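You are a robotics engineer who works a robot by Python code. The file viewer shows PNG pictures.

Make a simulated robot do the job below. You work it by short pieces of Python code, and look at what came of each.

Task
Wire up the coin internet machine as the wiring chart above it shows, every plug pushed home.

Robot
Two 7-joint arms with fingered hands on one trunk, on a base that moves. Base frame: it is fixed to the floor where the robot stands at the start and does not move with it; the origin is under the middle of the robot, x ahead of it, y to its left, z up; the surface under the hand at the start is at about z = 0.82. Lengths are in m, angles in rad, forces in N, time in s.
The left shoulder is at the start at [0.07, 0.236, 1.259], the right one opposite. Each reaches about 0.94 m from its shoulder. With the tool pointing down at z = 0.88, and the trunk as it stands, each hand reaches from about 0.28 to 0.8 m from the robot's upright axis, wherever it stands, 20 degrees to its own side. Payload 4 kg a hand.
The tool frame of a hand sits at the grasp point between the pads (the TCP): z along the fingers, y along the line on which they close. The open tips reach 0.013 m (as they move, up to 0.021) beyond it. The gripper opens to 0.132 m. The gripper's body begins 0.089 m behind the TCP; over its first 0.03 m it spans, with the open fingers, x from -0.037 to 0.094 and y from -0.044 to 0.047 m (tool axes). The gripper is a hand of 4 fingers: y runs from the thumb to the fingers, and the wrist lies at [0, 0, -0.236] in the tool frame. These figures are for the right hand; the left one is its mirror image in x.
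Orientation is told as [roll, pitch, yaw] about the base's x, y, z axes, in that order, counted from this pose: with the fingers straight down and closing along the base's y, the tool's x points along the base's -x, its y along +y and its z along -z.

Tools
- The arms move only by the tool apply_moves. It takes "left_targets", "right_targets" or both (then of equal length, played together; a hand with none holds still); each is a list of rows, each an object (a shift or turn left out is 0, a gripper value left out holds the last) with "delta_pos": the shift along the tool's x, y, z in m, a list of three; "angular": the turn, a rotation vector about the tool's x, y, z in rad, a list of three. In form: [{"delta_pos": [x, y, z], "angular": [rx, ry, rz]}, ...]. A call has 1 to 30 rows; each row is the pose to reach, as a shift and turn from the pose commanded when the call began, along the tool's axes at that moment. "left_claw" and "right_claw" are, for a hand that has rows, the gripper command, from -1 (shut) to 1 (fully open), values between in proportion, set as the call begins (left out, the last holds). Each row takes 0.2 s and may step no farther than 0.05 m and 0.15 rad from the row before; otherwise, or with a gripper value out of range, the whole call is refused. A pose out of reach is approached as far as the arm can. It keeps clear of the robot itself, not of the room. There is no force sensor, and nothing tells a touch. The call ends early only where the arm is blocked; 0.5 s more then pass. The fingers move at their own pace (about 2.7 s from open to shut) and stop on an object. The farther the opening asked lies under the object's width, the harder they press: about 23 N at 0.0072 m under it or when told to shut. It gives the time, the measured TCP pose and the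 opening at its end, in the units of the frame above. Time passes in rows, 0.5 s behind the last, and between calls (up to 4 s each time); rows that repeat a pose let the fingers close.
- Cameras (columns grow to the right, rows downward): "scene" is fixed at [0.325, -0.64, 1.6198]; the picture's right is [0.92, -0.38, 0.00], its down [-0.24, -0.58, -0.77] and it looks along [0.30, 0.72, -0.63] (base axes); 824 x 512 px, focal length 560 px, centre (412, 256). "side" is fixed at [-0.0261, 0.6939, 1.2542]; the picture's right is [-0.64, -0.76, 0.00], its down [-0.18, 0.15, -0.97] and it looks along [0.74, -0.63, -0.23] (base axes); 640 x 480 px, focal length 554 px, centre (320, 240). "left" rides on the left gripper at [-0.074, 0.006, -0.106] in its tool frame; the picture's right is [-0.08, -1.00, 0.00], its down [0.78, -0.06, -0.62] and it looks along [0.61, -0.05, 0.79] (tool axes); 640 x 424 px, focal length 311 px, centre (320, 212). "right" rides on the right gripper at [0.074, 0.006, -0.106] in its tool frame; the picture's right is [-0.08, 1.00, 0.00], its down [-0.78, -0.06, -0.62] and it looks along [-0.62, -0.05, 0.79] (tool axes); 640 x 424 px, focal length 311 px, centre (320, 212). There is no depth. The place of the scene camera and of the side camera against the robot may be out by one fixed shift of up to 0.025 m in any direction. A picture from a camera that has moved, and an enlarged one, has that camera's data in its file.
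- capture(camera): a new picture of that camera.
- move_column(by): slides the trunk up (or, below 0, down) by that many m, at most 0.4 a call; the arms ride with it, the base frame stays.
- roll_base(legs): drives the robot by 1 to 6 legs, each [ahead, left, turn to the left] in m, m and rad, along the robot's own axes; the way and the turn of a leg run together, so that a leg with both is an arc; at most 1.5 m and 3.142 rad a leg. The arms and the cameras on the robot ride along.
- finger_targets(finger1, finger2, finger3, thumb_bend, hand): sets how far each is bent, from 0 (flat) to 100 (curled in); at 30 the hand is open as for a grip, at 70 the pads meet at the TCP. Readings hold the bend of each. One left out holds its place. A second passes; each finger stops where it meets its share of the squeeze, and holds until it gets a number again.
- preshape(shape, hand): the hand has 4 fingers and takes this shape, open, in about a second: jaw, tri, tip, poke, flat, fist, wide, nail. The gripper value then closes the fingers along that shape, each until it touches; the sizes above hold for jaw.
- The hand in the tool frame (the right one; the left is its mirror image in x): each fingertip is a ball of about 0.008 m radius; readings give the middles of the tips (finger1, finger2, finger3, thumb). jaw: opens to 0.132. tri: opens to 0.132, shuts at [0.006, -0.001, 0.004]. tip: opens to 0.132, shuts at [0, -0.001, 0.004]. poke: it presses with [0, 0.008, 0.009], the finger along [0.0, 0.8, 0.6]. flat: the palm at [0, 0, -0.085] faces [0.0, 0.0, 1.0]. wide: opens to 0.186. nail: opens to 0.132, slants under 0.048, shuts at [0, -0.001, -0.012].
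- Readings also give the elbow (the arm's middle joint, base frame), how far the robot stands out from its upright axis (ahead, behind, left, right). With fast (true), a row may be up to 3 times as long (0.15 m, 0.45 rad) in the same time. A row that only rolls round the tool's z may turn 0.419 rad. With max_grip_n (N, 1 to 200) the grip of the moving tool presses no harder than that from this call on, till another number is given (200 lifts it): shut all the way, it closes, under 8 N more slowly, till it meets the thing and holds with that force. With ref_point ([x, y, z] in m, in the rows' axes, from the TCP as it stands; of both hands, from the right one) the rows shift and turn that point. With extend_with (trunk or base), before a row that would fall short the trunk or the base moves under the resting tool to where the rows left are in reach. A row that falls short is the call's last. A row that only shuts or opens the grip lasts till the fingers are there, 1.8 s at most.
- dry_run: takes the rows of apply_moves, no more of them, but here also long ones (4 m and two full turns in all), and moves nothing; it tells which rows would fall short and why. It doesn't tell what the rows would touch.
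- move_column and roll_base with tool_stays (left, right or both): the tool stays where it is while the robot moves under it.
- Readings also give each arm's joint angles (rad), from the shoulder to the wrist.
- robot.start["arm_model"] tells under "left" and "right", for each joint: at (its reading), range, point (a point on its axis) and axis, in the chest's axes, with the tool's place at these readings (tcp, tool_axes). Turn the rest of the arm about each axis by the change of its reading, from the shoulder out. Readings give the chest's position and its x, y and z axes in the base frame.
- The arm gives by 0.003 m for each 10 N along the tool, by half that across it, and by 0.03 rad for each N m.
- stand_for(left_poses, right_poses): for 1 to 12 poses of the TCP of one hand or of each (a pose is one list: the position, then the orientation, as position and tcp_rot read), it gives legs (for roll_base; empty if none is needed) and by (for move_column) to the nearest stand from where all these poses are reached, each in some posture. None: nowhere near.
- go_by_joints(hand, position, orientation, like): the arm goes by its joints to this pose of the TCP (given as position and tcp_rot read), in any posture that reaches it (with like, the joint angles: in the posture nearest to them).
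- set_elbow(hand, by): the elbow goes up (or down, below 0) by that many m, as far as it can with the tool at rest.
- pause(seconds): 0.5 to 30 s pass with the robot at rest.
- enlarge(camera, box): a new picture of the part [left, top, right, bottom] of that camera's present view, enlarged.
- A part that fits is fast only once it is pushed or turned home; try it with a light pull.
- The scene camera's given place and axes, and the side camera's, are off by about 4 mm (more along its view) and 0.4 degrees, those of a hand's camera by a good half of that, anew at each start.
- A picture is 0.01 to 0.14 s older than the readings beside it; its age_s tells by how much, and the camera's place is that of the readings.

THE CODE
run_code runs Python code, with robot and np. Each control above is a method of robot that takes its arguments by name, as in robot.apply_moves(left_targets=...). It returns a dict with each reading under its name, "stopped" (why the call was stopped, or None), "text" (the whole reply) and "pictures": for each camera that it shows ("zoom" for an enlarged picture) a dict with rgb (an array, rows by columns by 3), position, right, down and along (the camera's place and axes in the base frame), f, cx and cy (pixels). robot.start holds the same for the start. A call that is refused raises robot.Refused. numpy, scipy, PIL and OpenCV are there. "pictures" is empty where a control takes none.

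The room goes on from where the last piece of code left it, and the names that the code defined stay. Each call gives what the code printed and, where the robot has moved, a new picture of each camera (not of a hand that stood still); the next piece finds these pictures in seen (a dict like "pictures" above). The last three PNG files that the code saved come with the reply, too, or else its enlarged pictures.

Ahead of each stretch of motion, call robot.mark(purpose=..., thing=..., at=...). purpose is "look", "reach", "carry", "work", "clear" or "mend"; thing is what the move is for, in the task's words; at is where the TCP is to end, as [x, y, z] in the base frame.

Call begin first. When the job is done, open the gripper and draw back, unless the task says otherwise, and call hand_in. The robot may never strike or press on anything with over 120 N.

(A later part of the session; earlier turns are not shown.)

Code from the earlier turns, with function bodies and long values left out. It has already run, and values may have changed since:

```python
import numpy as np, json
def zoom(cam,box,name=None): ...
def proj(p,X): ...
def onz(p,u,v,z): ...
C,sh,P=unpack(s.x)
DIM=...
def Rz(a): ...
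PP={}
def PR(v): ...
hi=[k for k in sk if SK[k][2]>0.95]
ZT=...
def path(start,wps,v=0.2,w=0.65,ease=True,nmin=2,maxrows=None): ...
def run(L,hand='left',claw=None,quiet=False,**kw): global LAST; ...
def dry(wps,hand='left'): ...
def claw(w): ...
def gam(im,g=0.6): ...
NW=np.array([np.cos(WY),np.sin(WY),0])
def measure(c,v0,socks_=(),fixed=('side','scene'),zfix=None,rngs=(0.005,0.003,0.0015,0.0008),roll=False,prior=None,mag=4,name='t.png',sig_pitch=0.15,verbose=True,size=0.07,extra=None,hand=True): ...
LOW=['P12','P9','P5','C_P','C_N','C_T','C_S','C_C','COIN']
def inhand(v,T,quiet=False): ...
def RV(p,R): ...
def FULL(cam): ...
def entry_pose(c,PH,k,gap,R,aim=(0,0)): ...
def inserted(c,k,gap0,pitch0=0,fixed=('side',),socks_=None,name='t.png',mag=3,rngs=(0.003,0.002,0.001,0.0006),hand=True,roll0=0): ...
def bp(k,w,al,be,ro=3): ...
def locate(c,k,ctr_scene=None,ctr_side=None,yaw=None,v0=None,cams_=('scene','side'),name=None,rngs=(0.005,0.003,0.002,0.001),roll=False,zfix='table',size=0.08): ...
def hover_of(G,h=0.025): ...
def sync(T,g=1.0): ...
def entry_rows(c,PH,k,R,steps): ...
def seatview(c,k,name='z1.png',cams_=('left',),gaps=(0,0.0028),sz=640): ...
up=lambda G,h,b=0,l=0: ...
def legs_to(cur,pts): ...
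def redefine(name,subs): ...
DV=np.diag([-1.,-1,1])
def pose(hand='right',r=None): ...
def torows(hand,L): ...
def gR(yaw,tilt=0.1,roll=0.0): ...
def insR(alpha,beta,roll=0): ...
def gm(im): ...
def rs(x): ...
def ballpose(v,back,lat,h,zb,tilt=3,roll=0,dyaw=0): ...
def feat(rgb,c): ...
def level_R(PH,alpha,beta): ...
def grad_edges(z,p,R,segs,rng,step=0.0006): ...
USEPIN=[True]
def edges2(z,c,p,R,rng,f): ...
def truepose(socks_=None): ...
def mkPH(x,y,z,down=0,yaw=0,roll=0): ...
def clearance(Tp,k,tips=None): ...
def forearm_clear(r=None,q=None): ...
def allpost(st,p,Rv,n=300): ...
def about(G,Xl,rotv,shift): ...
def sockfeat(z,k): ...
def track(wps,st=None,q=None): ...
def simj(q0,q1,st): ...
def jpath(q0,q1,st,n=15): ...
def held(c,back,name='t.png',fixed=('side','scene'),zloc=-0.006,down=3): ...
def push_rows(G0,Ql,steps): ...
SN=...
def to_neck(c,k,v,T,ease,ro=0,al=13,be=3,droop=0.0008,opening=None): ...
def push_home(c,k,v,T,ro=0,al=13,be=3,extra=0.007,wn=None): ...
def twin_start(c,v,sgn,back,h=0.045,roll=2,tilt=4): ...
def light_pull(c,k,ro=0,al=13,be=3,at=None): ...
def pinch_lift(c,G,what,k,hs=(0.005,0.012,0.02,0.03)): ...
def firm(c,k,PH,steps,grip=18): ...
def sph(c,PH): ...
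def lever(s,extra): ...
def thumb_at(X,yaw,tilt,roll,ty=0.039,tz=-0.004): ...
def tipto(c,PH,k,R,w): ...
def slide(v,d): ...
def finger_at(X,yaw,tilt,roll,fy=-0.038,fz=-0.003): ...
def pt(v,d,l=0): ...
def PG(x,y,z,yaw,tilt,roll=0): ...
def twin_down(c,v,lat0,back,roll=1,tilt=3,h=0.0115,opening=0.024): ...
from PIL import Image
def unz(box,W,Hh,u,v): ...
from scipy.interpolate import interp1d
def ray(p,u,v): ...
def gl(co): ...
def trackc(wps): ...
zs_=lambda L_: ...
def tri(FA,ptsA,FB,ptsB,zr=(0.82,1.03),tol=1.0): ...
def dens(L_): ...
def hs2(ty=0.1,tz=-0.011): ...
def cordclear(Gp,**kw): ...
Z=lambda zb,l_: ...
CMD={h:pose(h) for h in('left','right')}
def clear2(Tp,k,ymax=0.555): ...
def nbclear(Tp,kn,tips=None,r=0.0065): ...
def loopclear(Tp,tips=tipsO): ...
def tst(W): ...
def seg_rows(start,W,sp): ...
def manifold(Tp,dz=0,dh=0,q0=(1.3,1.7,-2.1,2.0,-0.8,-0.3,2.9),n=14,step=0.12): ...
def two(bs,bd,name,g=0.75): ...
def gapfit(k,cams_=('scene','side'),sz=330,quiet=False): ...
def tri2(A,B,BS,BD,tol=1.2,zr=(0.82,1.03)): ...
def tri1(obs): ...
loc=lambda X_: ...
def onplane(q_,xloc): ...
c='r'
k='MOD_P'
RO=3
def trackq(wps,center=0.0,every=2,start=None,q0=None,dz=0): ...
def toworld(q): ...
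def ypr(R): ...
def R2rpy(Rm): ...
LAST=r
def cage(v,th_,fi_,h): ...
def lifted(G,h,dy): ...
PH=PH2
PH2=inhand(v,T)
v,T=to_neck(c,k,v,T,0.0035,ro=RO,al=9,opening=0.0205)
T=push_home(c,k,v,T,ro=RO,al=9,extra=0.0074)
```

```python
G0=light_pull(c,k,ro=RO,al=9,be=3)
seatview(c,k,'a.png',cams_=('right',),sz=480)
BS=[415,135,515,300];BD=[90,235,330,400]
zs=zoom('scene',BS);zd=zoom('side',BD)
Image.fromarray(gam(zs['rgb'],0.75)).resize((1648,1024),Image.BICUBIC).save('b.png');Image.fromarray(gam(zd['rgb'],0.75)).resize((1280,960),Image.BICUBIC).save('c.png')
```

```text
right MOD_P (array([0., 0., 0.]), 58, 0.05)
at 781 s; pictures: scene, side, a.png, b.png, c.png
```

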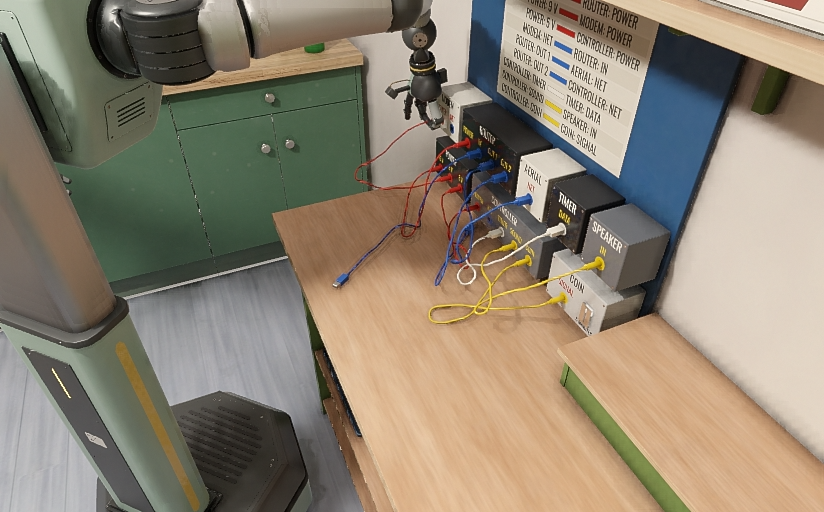

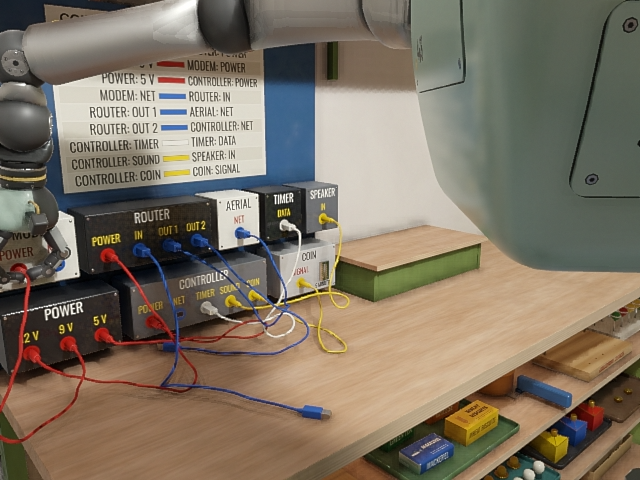

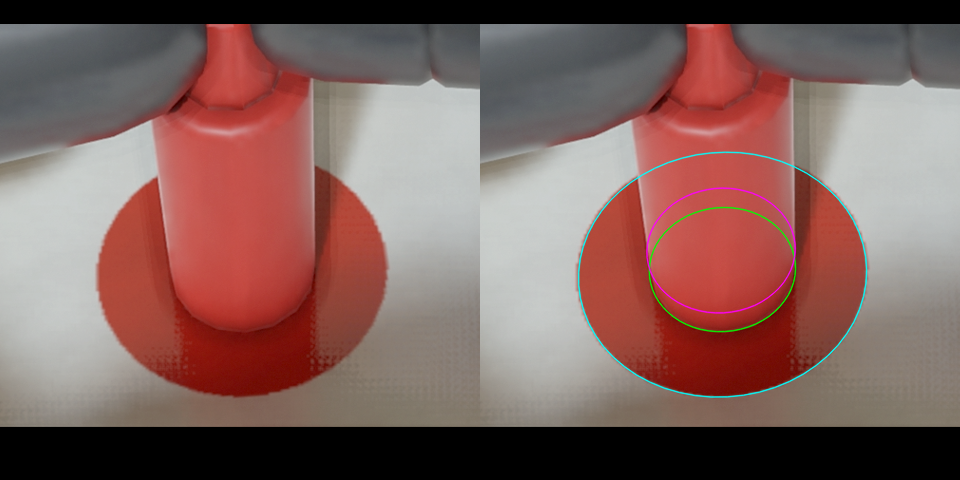

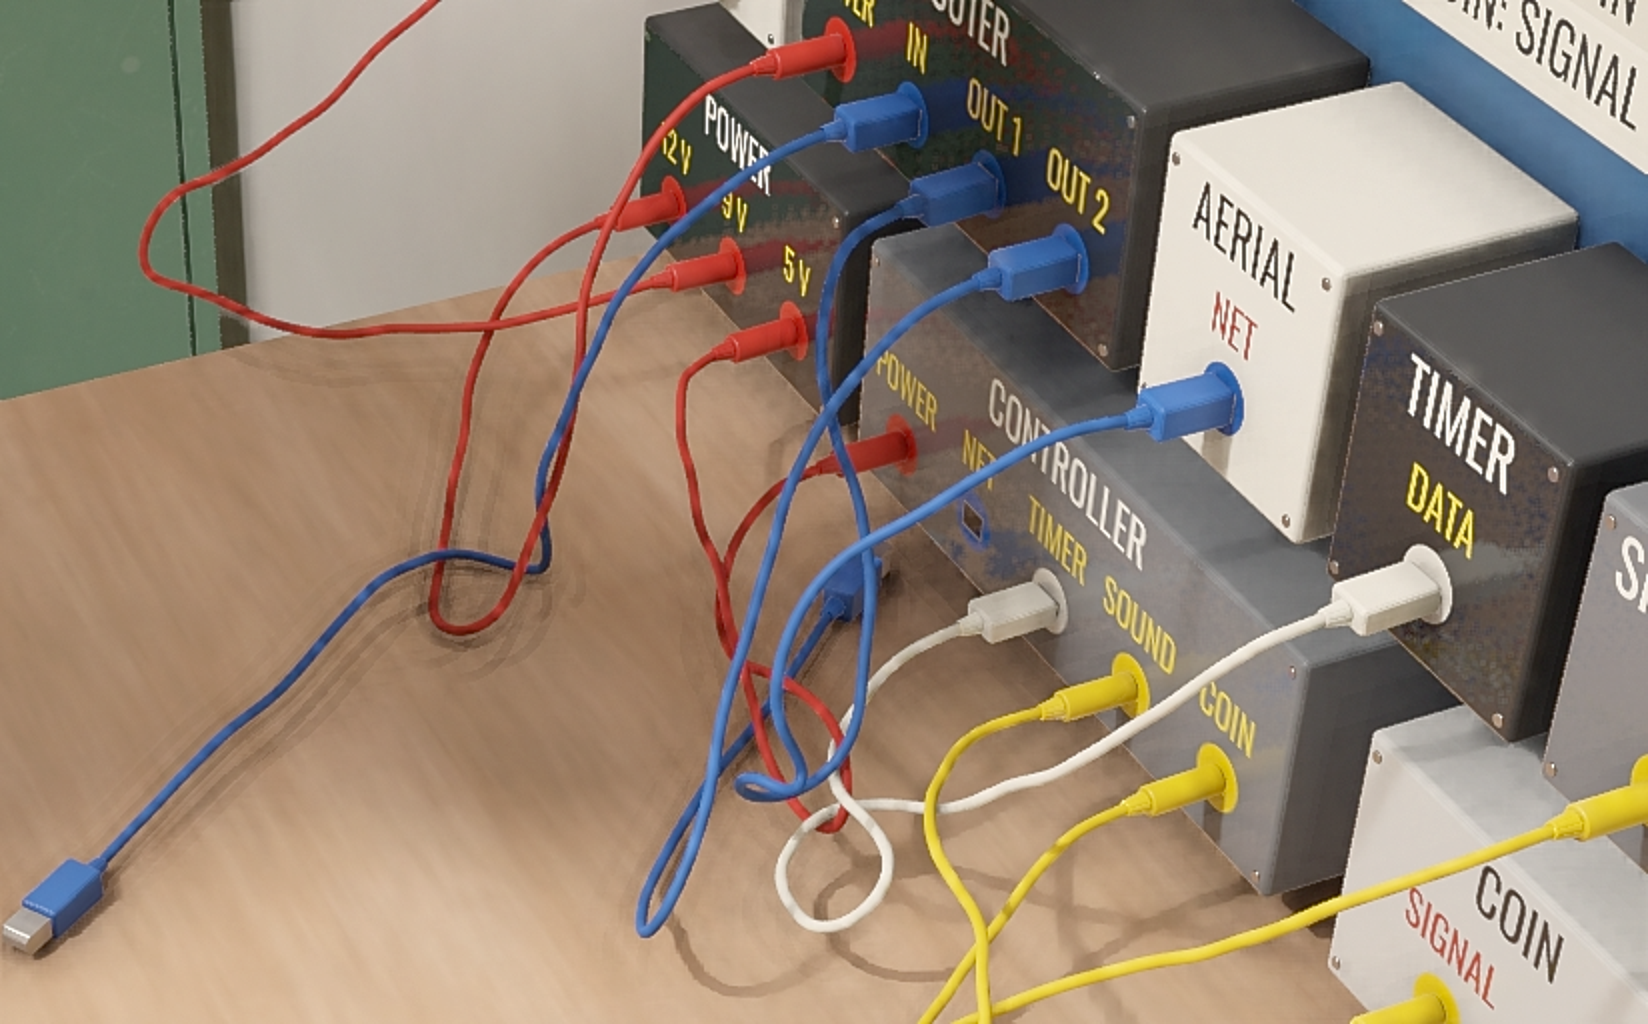

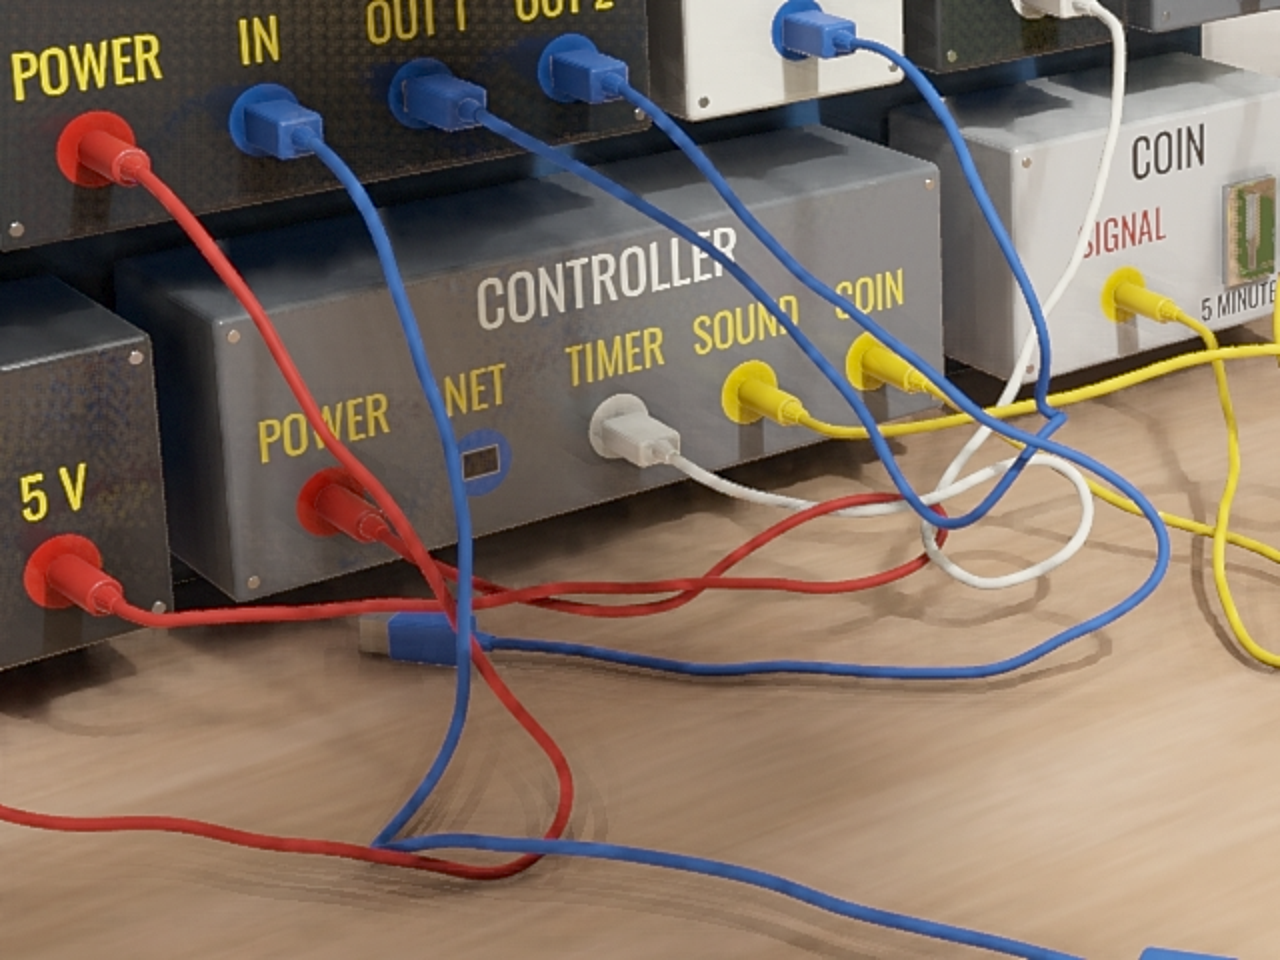

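```python
fs=FULL('scene');fd=FULL('side')
def tri3(A,B,BS,BD,tol=1.0,zr=(0.82,1.03),quiet=False):
    B_=np.array([unz(BD,1280,960,x,y) for x,y in B],float);B_=interp1d(np.arange(len(B_)),B_,axis=0)(np.linspace(0,len(B_)-1,1500));out=[]
    for a_ in A:
        o_,d_=ray(fs,*unz(BS,1648,1024,*a_));ts=np.linspace(0.05,1.5,1450);X_=o_+np.outer(ts,d_);X_=X_[(X_[:,2]>zr[0])&(X_[:,2]<zr[1])&(X_[:,0]<0.87)]
        e_=np.linalg.norm(proj(fd,X_)[:,None]-B_[None],axis=2).min(1)
        out.append([np.round(X_[i],3).tolist() for i in range(1,len(X_)-1) if e_[i]<=e_[i-1] and e_[i]<=e_[i+1] and e_[i]<tol])
        if not quiet: print(a_,out[-1])
    return out
print('OUT2 cord')
tri3([(965,283),(910,320),(850,385),(800,465),(765,570),(735,670),(712,770),(697,845),(668,910),(648,933),(641,910),(660,860),(700,795),(740,742),(790,675),(825,625)],
     [(625,90),(680,140),(740,210),(800,275),(860,320),(930,375),(1000,425),(1080,460),(1140,500),(1163,540),(1155,585),(1110,618),(1050,645),(990,670),(900,672),(800,666),(700,669),(600,656),(500,643)],BS,BD)
print('OUT1-AER cord')
tri3([(890,212),(850,240),(828,300),(824,380),(842,460),(866,540),(868,620),(858,720),(830,770),(790,795),(750,795),(742,780),(775,783),(800,775),(780,720),(785,640),(830,575),(900,525),(980,475),(1060,435)],
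     [(485,118),(560,160),(640,205),(720,258),(780,320),(840,385),(880,440),(910,495),(945,522),(985,505),(1025,462),(1060,418),(1042,405),(1045,340),(1020,275),(975,185),(935,100),(895,55),(860,42)],BS,BD)
USEPIN[0]=True;Tn=truepose()
v0=np.r_[0.845,0.31,ZT+0.0062,np.radians(45),0,0]
X_=onz(fd,*unz(BD,1280,960,440,638),ZT+0.0062);print(X_)
v0[:3]=X_+Rz(v0[3])@[0.0136,0,0]
vX,T,vs=measure('b',v0,LOW+hi,zfix=ZT+DIM['b'][2]/2,mag=3,roll=True,sig_pitch=0.03,rngs=(0.006,0.004,0.003,0.0015,0.0008))
```

```text
OUT2 cord
(965, 283) [[0.834, 0.216, 1.007]]
(910, 320) [[0.813, 0.213, 0.999]]
(850, 385) [[0.789, 0.208, 0.982]]
(800, 465) [[0.767, 0.198, 0.962]]
(765, 570) [[0.746, 0.178, 0.938]]
(735, 670) [[0.726, 0.158, 0.916], [0.776, 0.256, 0.832]]
(712, 770) [[0.708, 0.134, 0.897], [0.746, 0.212, 0.827]]
(697, 845) [[0.694, 0.117, 0.883], [0.726, 0.18, 0.823]]
(668, 910) [[0.681, 0.108, 0.867], [0.699, 0.146, 0.83]]
(648, 933) [[0.676, 0.113, 0.854], [0.68, 0.12, 0.847]]
(641, 910) [[0.674, 0.113, 0.865], [0.686, 0.141, 0.838]]
(660, 860) [[0.681, 0.117, 0.881], [0.709, 0.174, 0.827]]
(700, 795) [[0.701, 0.129, 0.893], [0.737, 0.201, 0.827]]
(740, 742) [[0.721, 0.141, 0.9], [0.764, 0.226, 0.824]]
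(790, 675) [[0.743, 0.152, 0.914], [0.798, 0.254, 0.825]]
(825, 625) [[0.76, 0.16, 0.924], [0.823, 0.275, 0.827]]
OUT1-AER cord
(890, 212) [[0.833, 0.268, 1.006]]
(850, 240) [[0.816, 0.263, 1.002]]
(828, 300) [[0.801, 0.248, 0.99]]
(824, 380) [[0.752, 0.159, 1.022], [0.79, 0.227, 0.973]]
(842, 460) [[0.752, 0.143, 1.002], [0.787, 0.206, 0.954]]
(866, 540) [[0.756, 0.13, 0.979], [0.789, 0.188, 0.932]]
(868, 620) [[0.753, 0.12, 0.956], [0.783, 0.172, 0.911]]
(858, 720) [[0.746, 0.109, 0.925], [0.773, 0.156, 0.883]]
(830, 770) [[0.739, 0.113, 0.903], [0.762, 0.152, 0.867]]
(790, 795) [[0.728, 0.118, 0.893], [0.746, 0.151, 0.862]]
(750, 795) [[0.728, 0.145, 0.872]]
(742, 780) [[0.718, 0.133, 0.891], [0.729, 0.155, 0.871]]
(775, 783) [[0.723, 0.118, 0.899], [0.742, 0.155, 0.866]]
(800, 775) [[0.731, 0.118, 0.9], [0.751, 0.154, 0.867]]
(780, 720) [[0.725, 0.123, 0.921], [0.749, 0.166, 0.882]]
(785, 640) [[0.728, 0.129, 0.948], [0.755, 0.178, 0.906]]
(830, 575) [[0.744, 0.131, 0.968], [0.774, 0.185, 0.924]]
(900, 525) [[0.766, 0.127, 0.984], [0.801, 0.187, 0.936]]
(980, 475) [[0.79, 0.122, 1.0], [0.832, 0.189, 0.947]]
(1060, 435) [[0.817, 0.121, 1.009], [0.864, 0.192, 0.953]]
[0.843  0.2905 0.8263]
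plug [0.8551 0.3003 0.8258] [35.7  2.   0.4] [('right', 188, 0.05), ('side', 47, 0.19), ('scene', 15, 0.35)] sockets ['P12', 'P9', 'P5', 'C_P', 'MOD_P', 'RT_P']
tcp [0.8335 0.5166 0.9955] vs cmd mm [ 0.3 -0.4  0.4] [ 0.0002  0.002  -0.004 ]
at 781 s; pictures: t.png
```

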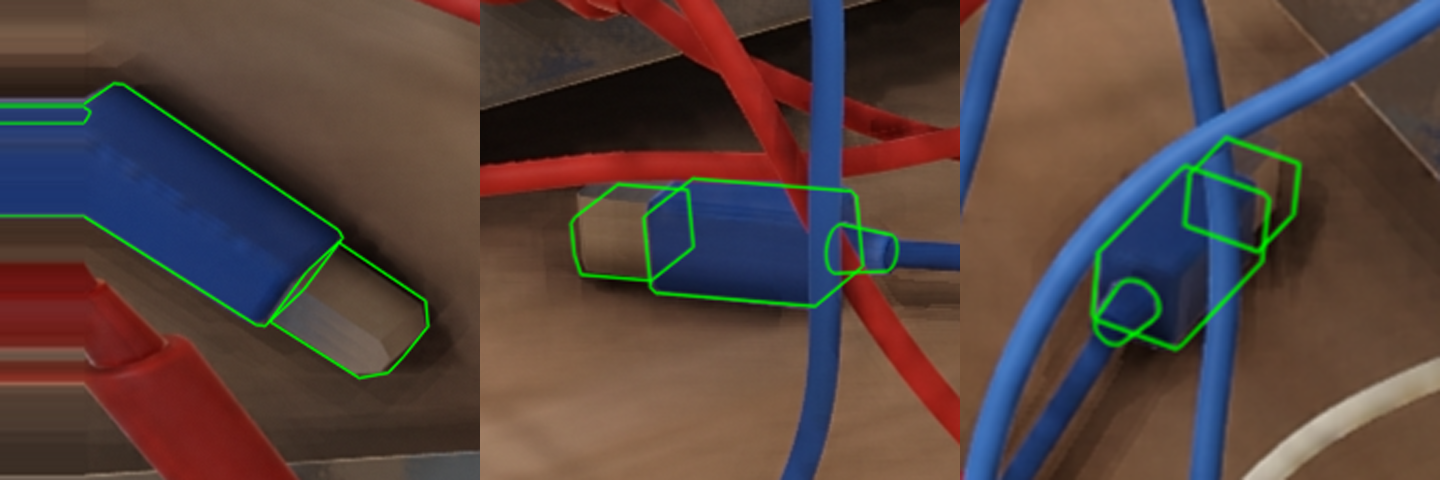

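```python
PP['B3x']=vX.copy()
USEPIN[0]=True
a=locate('b','B1b',v0=PP['B1b'],roll=True);Image.fromarray(a).save('a.png')
c='b';k='MOD_N';v=PP['B1b'].copy();v[4]=0;v[5]=0
H=ballpose(v,0.0228,0,0.036,-0.012,tilt=4,roll=3,dyaw=1.5);G=ballpose(v,0.0228,0,0.0096,-0.012,tilt=4,roll=3,dyaw=1.5)
G1=up(G0,0.02,0.011)
W=[PG(0.76,0.505,1.02,14,8,5),PG(0.66,0.47,1.0,48,6,6),PG(0.58,0.39,0.955,105,4,3),PG(0.535,0.30,0.905,168,3,2),PG(0.52,0.25,0.868,205,4,3),H]
qh=trackq(W,0,every=3,start=G1);print(dry([G1]+W)[:200])
Wb=[up(G,0.03),PG(0.515,0.28,0.875,185,4,3),PG(0.53,0.38,0.91,130,4,3),PG(0.59,0.46,0.95,70,4,4),PG(0.70,0.475,0.99,20,4,5),PG(0.79,0.461,1.0,4,4,3),PG(0.822,0.461,1.0,3,4,1)]
trackq([G]+Wb,0,every=3,start=H,q0=qh)
```

```text
B1b [0.5002 0.2266 0.8263] [215.9  -0.1  -2.3] [(48, 0.17), (84, 0.03)]
0 [0.807 0.514 1.017] [ 1.65  0.77 -1.86  1.25 -1.26  0.01  1.18] 0.21 0.102
3 [0.72  0.494 1.017] [ 1.67  0.94 -1.84  1.66 -1.24 -0.02  1.08] 0.23 0.111
6 [0.662 0.471 1.001] [ 1.66  1.03 -1.87  1.85 -1.2  -0.01  0.79] 0.27 0.117
9 [0.624 0.442 0.984] [ 1.66  1.08 -1.92  1.97 -1.18 -0.03  0.47] 0.28 0.121
12 [0.595 0.41  0.966] [ 1.65  1.12 -1.97  2.06 -1.18 -0.07  0.12] 0.29 0.126
15 [0.572 0.378 0.949] [ 1.63  1.16 -2.02  2.13 -1.17 -0.12 -0.25] 0.3 0.132
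18 [0.555 0.346 0.932] [ 1.61  1.2  -2.08  2.19 -1.15 -0.18 -0.64] 0.32 0.14
21 [0.541 0.315 0.914] [ 1.59  1.25 -2.14  2.23 -1.12 -0.25 -1.04] 0.28 0.148
24 [0.529 0.283 0.895] [ 1.55  1.29 -2.19  2.25 -1.09 -0.33 -1.46] 0.26 0.157
27 [0.521 0.254 0.872] [ 1.5   1.31 -2.25  2.25 -1.03 -0.41 -1.89] 0.27 0.165
30 [0.519 0.238 0.844] [ 1.44  1.29 -2.3   2.2  -0.93 -0.47 -2.22] 0.26 0.17
every row is in reach
right fingertips at the last pose, as now bent (base frame): [[0.583, 0.192, 0.842], [0.521, 0.237, 0.856], [0.546, 0.164, 0.846], [0.511, 0.25, 0.857]]
0 [0.519 0.238 0.824] [ 1.39  1.25 -2.32  2.15 -0.86 -0.48 -2.25] 0.25 0.174
3 [0.518 0.248 0.863] [ 1.48  1.31 -2.27  2.23 -1.   -0.43 -1.97] 0.28 0.167
6 [0.515 0.283 0.877] [ 1.5   1.23 -2.21  2.24 -1.04 -0.36 -1.49] 0.28 0.158
9 [0.519 0.324 0.891] [ 1.52  1.16 -2.15  2.21 -1.07 -0.29 -1.04] 0.3 0.15
12 [0.527 0.366 0.905] [ 1.53  1.09 -2.08  2.17 -1.09 -0.23 -0.61] 0.34 0.144
15 [0.538 0.402 0.919] [ 1.54  1.04 -2.02  2.12 -1.11 -0.19 -0.2 ] 0.36 0.139
18 [0.559 0.437 0.933] [ 1.55  0.99 -1.96  2.05 -1.13 -0.14  0.17] 0.34 0.135
21 [0.588 0.459 0.949] [ 1.56  0.97 -1.91  1.98 -1.16 -0.11  0.52] 0.31 0.131
24 [0.624 0.469 0.967] [ 1.58  0.98 -1.87  1.9  -1.19 -0.09  0.83] 0.27 0.127
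27 [0.677 0.475 0.985] [ 1.6   0.98 -1.83  1.76 -1.23 -0.05  1.1 ] 0.23 0.123
30 [0.778 0.462 1.   ] [ 1.62  0.92 -1.83  1.41 -1.28  0.02  1.19] 0.18 0.112
32 [0.822 0.461 1.   ] [ 1.62  0.82 -1.86  1.16 -1.31  0.08  1.1 ] 0.16 0.107
at 781 s; pictures: scene, side, a.png
```

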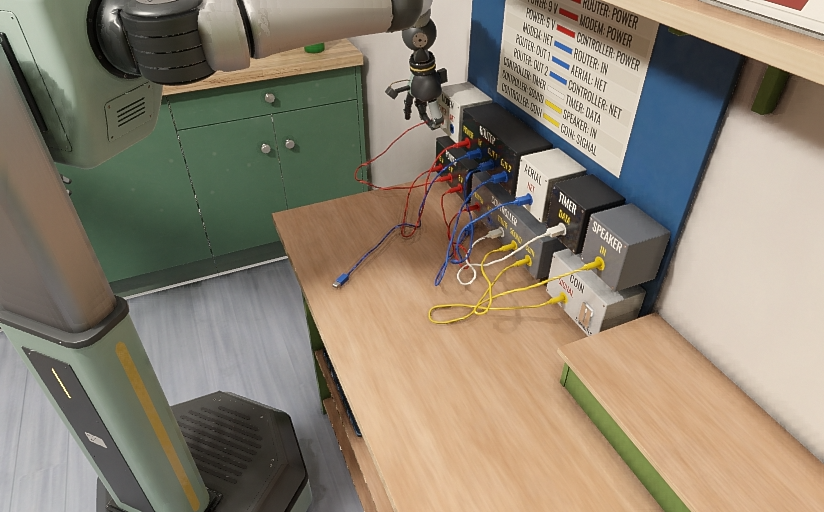

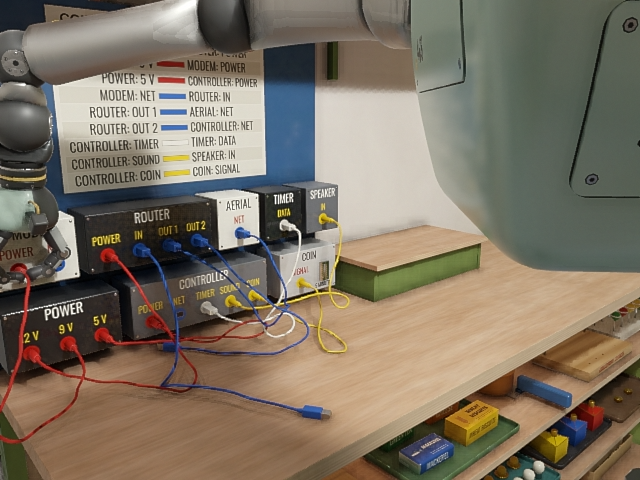

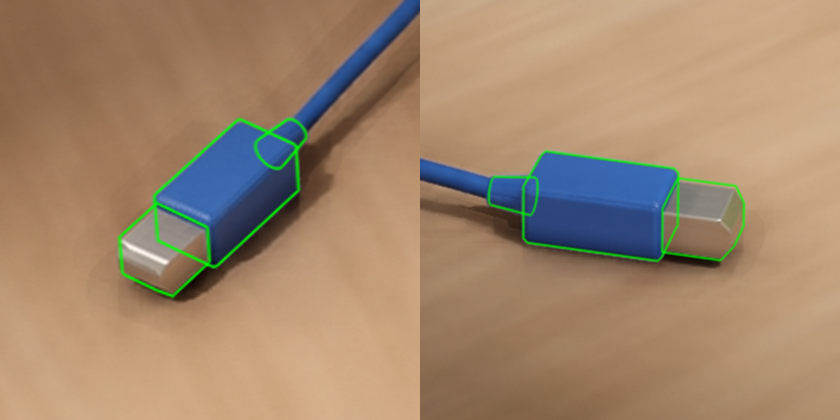

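```python
robot.mark(purpose='clear',thing='red plug in %s socket'%SN['MOD_P'],at=G1[0].tolist())
run([G0]*2+[up(G0,0.008,0.003),G1],claw=claw(0.027),max_grip_n=200,quiet=True)
robot.mark(purpose='reach',thing='free plug of the blue lead from ROUTER IN',at=H[0].tolist())
L=path(CMD['right'],W,w=0.7);print(len(L));run(L)
v,T,vs=measure(c,v,LOW+hi,zfix=ZT+DIM[c][2]/2,mag=3,roll=True)
```

```text
30
t 790.7 stopped None | pos [0.5168 0.2408 0.8443] err mm [-2.2  2.6  0.1] rot err [-0.001   0.0021 -0.0047] | grip 0.0283 q [1.295, 1.333, -2.145, 2.201, -0.965, -0.49, -2.243] chest z 1.3661
plug [0.5    0.2266 0.8263] [215.6  -0.1  -1.5] [('right', 285, 0.06), ('side', 60, 0.05), ('scene', 46, 0.19)] sockets []
tcp [0.5178 0.2393 0.8437] vs cmd mm [-1.1  1.1 -0.4] [-0.0019  0.0025 -0.004 ]
at 791 s; pictures: scene, right, side, t.png
```

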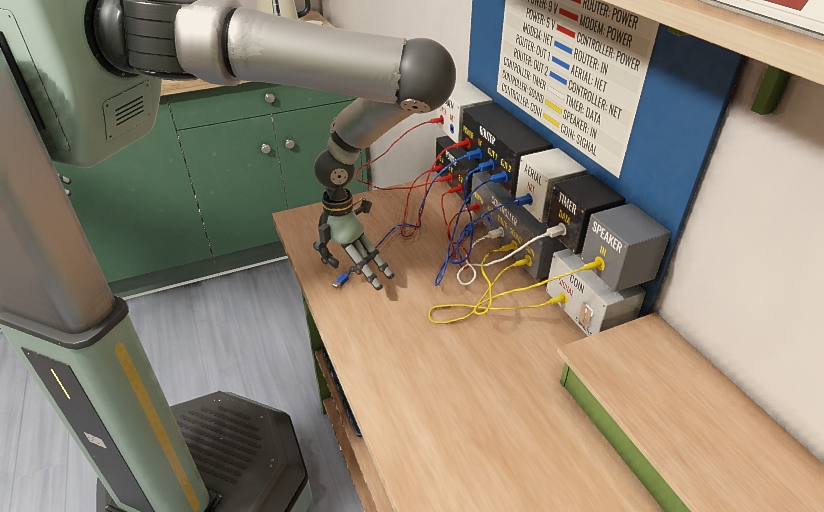

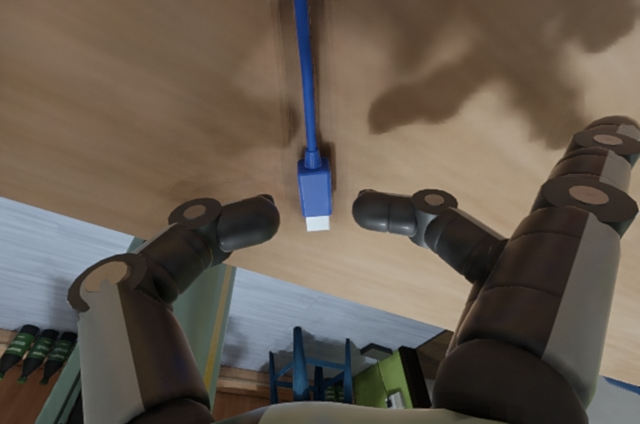

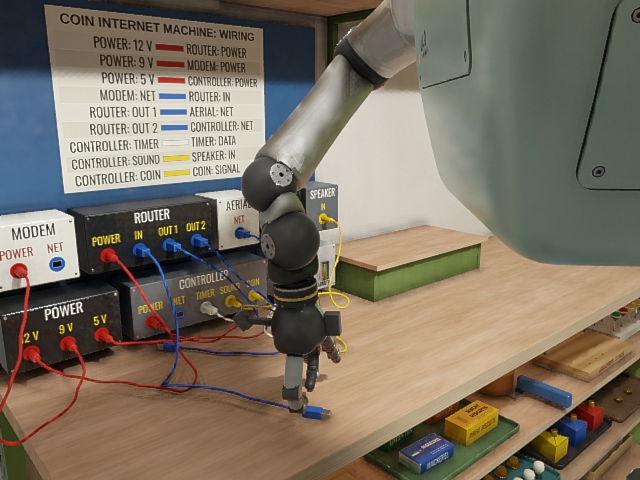

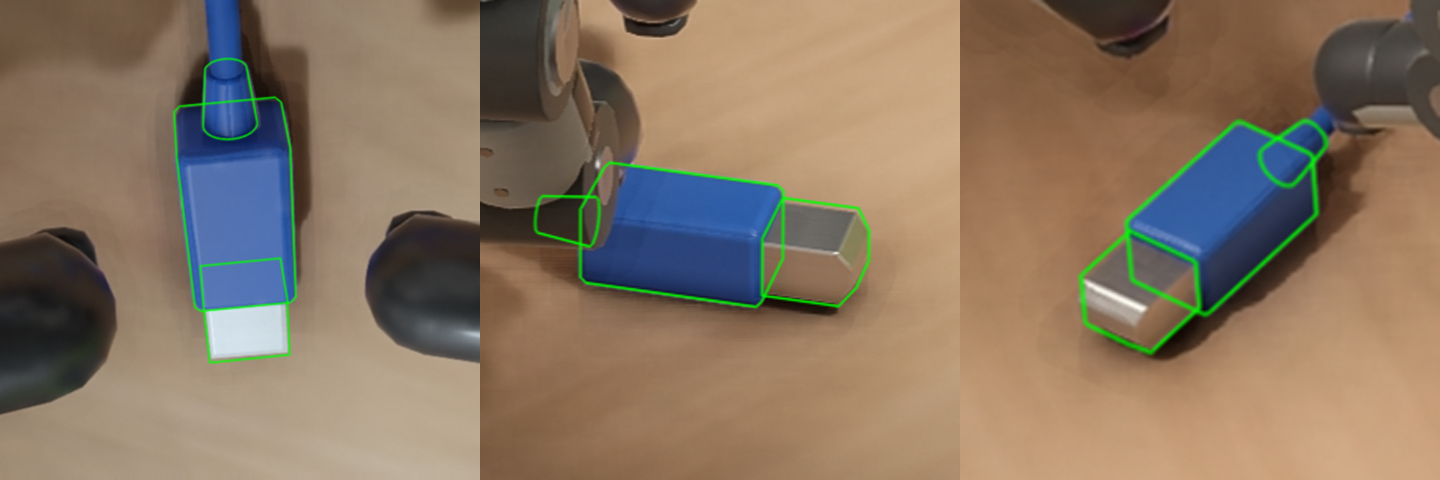

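```python
v[4]=0;v[5]=0;PP['B1b']=v.copy();sync(T,0.7)
G=ballpose(v,0.0226,0,0.0096,-0.012,tilt=4,roll=2.5,dyaw=1.5)
robot.mark(purpose='reach',thing='free plug of the blue lead from ROUTER IN',at=G[0].tolist())
run(path(CMD['right'],[G],v=0.045,nmin=4))
v,T,vs=measure(c,v,LOW+hi,zfix=ZT+DIM[c][2]/2,mag=3,roll=True)
inhand(v,T);print(LAST['right_fingertips'])
p_,R_=PR(v)
for t_ in (np.array(LAST['right_fingertips'])@DV)[[1,3]]: print(np.round(R_.T@(T[0]+T[1]@t_-p_)*1e3,1))
```

```text
t 792.1 stopped None | pos [0.5183 0.2411 0.8176] err mm [-0.3  3.  -0.2] rot err [ 0.0042 -0.0027  0.0003] | grip 0.0286 q [1.23, 1.302, -2.159, 2.133, -0.857, -0.497, -2.309] chest z 1.3662
plug [0.4999 0.2267 0.8264] [215.6   0.2  -0.8] [('right', 296, 0.06), ('side', 55, 0.12), ('scene', 46, 0.2)] sockets []
tcp [0.5187 0.2394 0.8177] vs cmd mm [ 0.   1.4 -0.1] [ 0.0039 -0.0012  0.0006]
in hand: shoulder [23.2  0.8 -7.3] axis at pinch (y,z) mm [ 0.1 -8.9] nose-down 4.0 yaw(to fingers) 1.6
[[0.0224, 0.1012, -0.0092], [0.0003, 0.0212, -0.0106], [-0.0225, 0.103, -0.0116], [-0.0006, -0.0223, -0.0129]]
[-24.2  21.2   2.9]
[-22.3 -22.3   2.8]
at 792 s; pictures: scene, right, side, t.png
```

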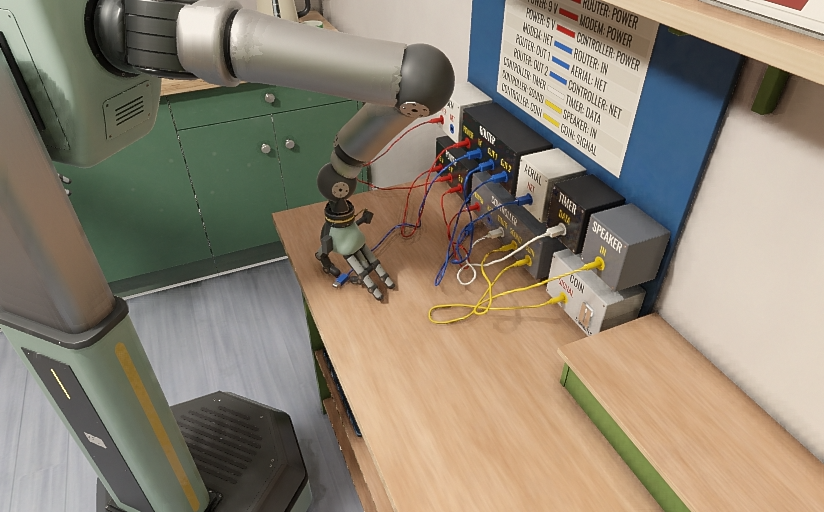

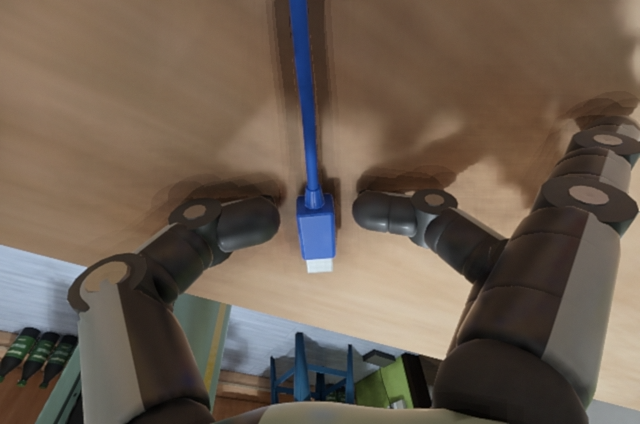

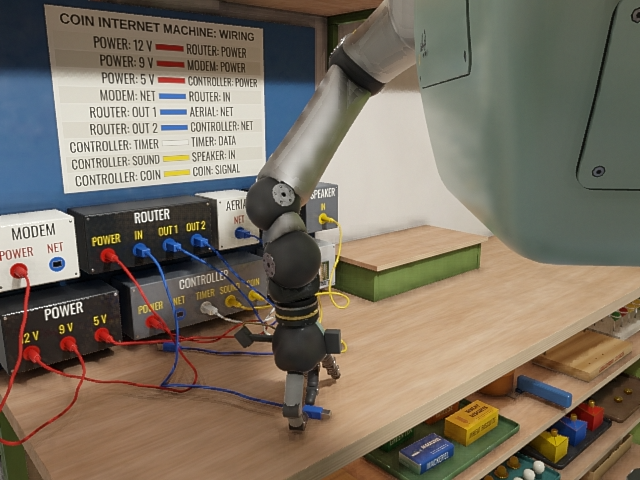

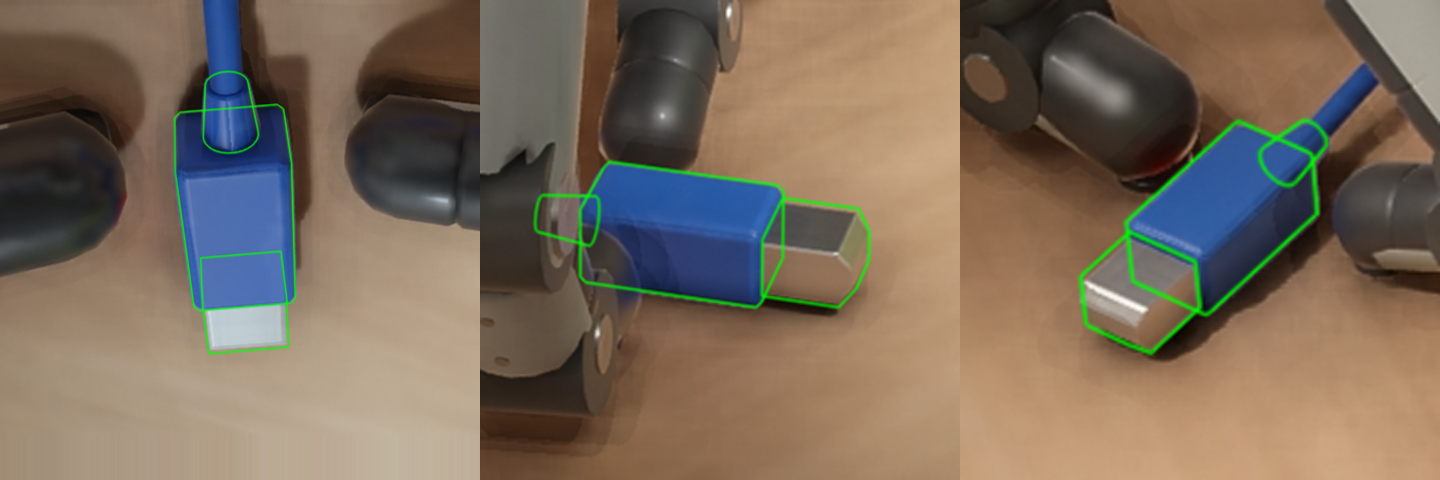

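```python
v[4]=0;v[5]=0
G=ballpose(v,0.0219,0,0.0096,-0.012,tilt=4,roll=2.5,dyaw=1.5)
pinch_lift(c,G,'blue plug',k)
v,T,PH=held(c,0.0226,zloc=-0.007)
```

```text
t 795.4 stopped None | pos [0.5174 0.2395 0.8485] err mm [-0.6  1.8  0.7] rot err [ 0.0068  0.0004 -0.0007] | grip 0.0108 q [1.285, 1.363, -2.122, 2.215, -0.962, -0.489, -2.265] chest z 1.3661
[[0.0222, 0.0841, 0.0007], [-0.0002, 0.0113, -0.0104], [-0.0227, 0.0824, 0.0023], [0.0004, -0.0171, -0.013]] [21.0, 73.0, 22.0, 55.0]
plug [0.4987 0.2279 0.8569] [-143.8    1.3   -1.3] [('right', 276, 0.15), ('side', 50, 0.11), ('scene', 42, 0.16)] sockets []
tcp [0.5174 0.2389 0.8484] vs cmd mm [-0.6  1.2  0.6] [ 0.0054  0.0011 -0.0011]
in hand: shoulder [22.1  2.1 -7.1] axis at pinch (y,z) mm [ 1.8 -9.1] nose-down 5.1 yaw(to fingers) 0.9
at 795 s; pictures: scene, right, side, t.png
```

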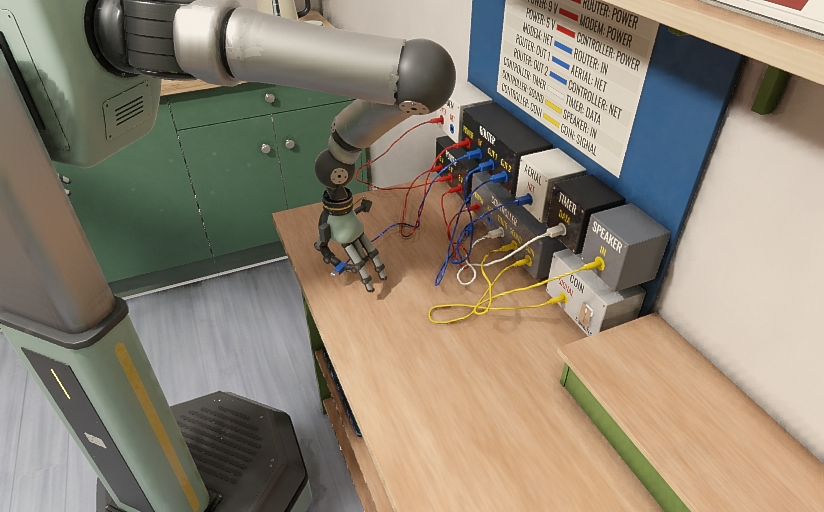

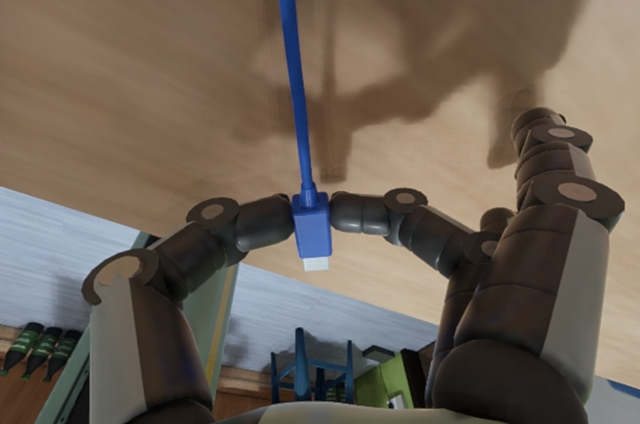

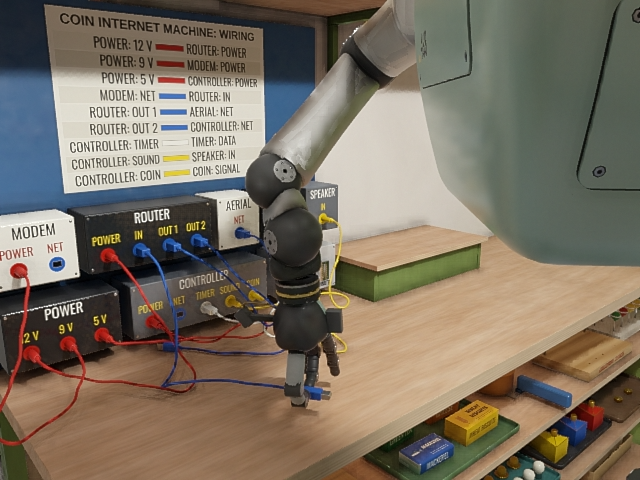

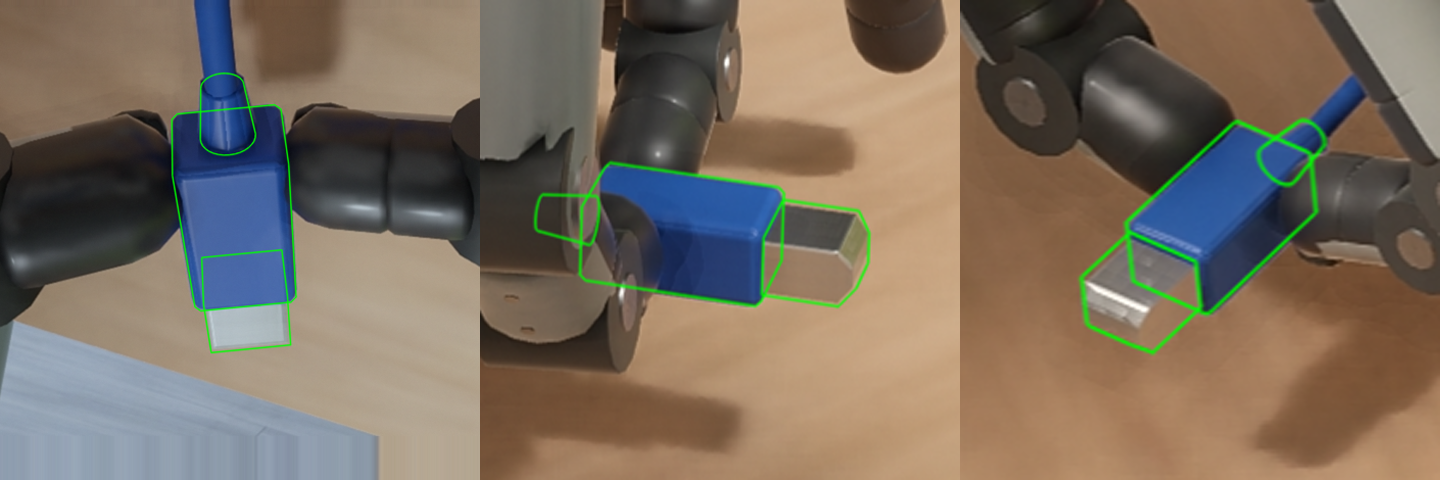

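```python
R_,RO=level_R(PH,5,2);print(RO)
PRE=entry_pose(c,PH,k,0.011,R_)
Wb=[PG(0.517,0.28,0.875,185,4,3),PG(0.53,0.38,0.91,130,4,3),PG(0.59,0.455,0.955,72,4,4),PG(0.68,0.472,1.0,26,4,5)]
t_=dry(Wb+[up(PRE,0.01,0.04),PRE]);print(t_[:60]);assert t_.startswith('every')
robot.mark(purpose='carry',thing='blue plug, to %s socket'%SN[k],at=PRE[0].tolist())
L=path(CMD['right'],Wb,v=0.15,w=0.68);print(len(L));run(L,claw=-1,max_grip_n=8)
two([350,110,510,270],[0,215,260,420],'a.png')
Tn=truepose();v0=RV(Tn[0]+Tn[1]@PH[0],Tn[1]@PH[1])
v,T,vs=measure(c,v0,LOW+hi,('side','scene'),mag=3,rngs=(0.003,0.002,0.0012,0.0006),roll=True);PH=inhand(v,T)
```

```text
3.538912283573865
every row is in reach
right fingertips at the last pose, as 
27
t 801.3 stopped None | pos [0.6796 0.4735 0.9995] err mm [-0.4  1.5 -0.5] rot err [ 0.0007 -0.0002  0.0013] | grip 0.0102 q [1.567, 1.03, -1.726, 1.806, -1.304, -0.065, 1.117] chest z 1.3652
plug [0.6997 0.4776 1.0101] [25.5 -0.5  0.9] [('right', 281, 0.05), ('side', 51, 0.13), ('scene', 30, 0.22)] sockets ['P12', 'C_P']
tcp [0.6795 0.4709 1.0008] vs cmd mm [-0.5 -1.1  0.8] [ 0.0014 -0.0013  0.0007]
in hand: shoulder [21.8  2.  -8. ] axis at pinch (y,z) mm [ 1.8 -9.4] nose-down 3.6 yaw(to fingers) 0.5
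at 802 s; pictures: scene, right, side, a.png, t.png
```

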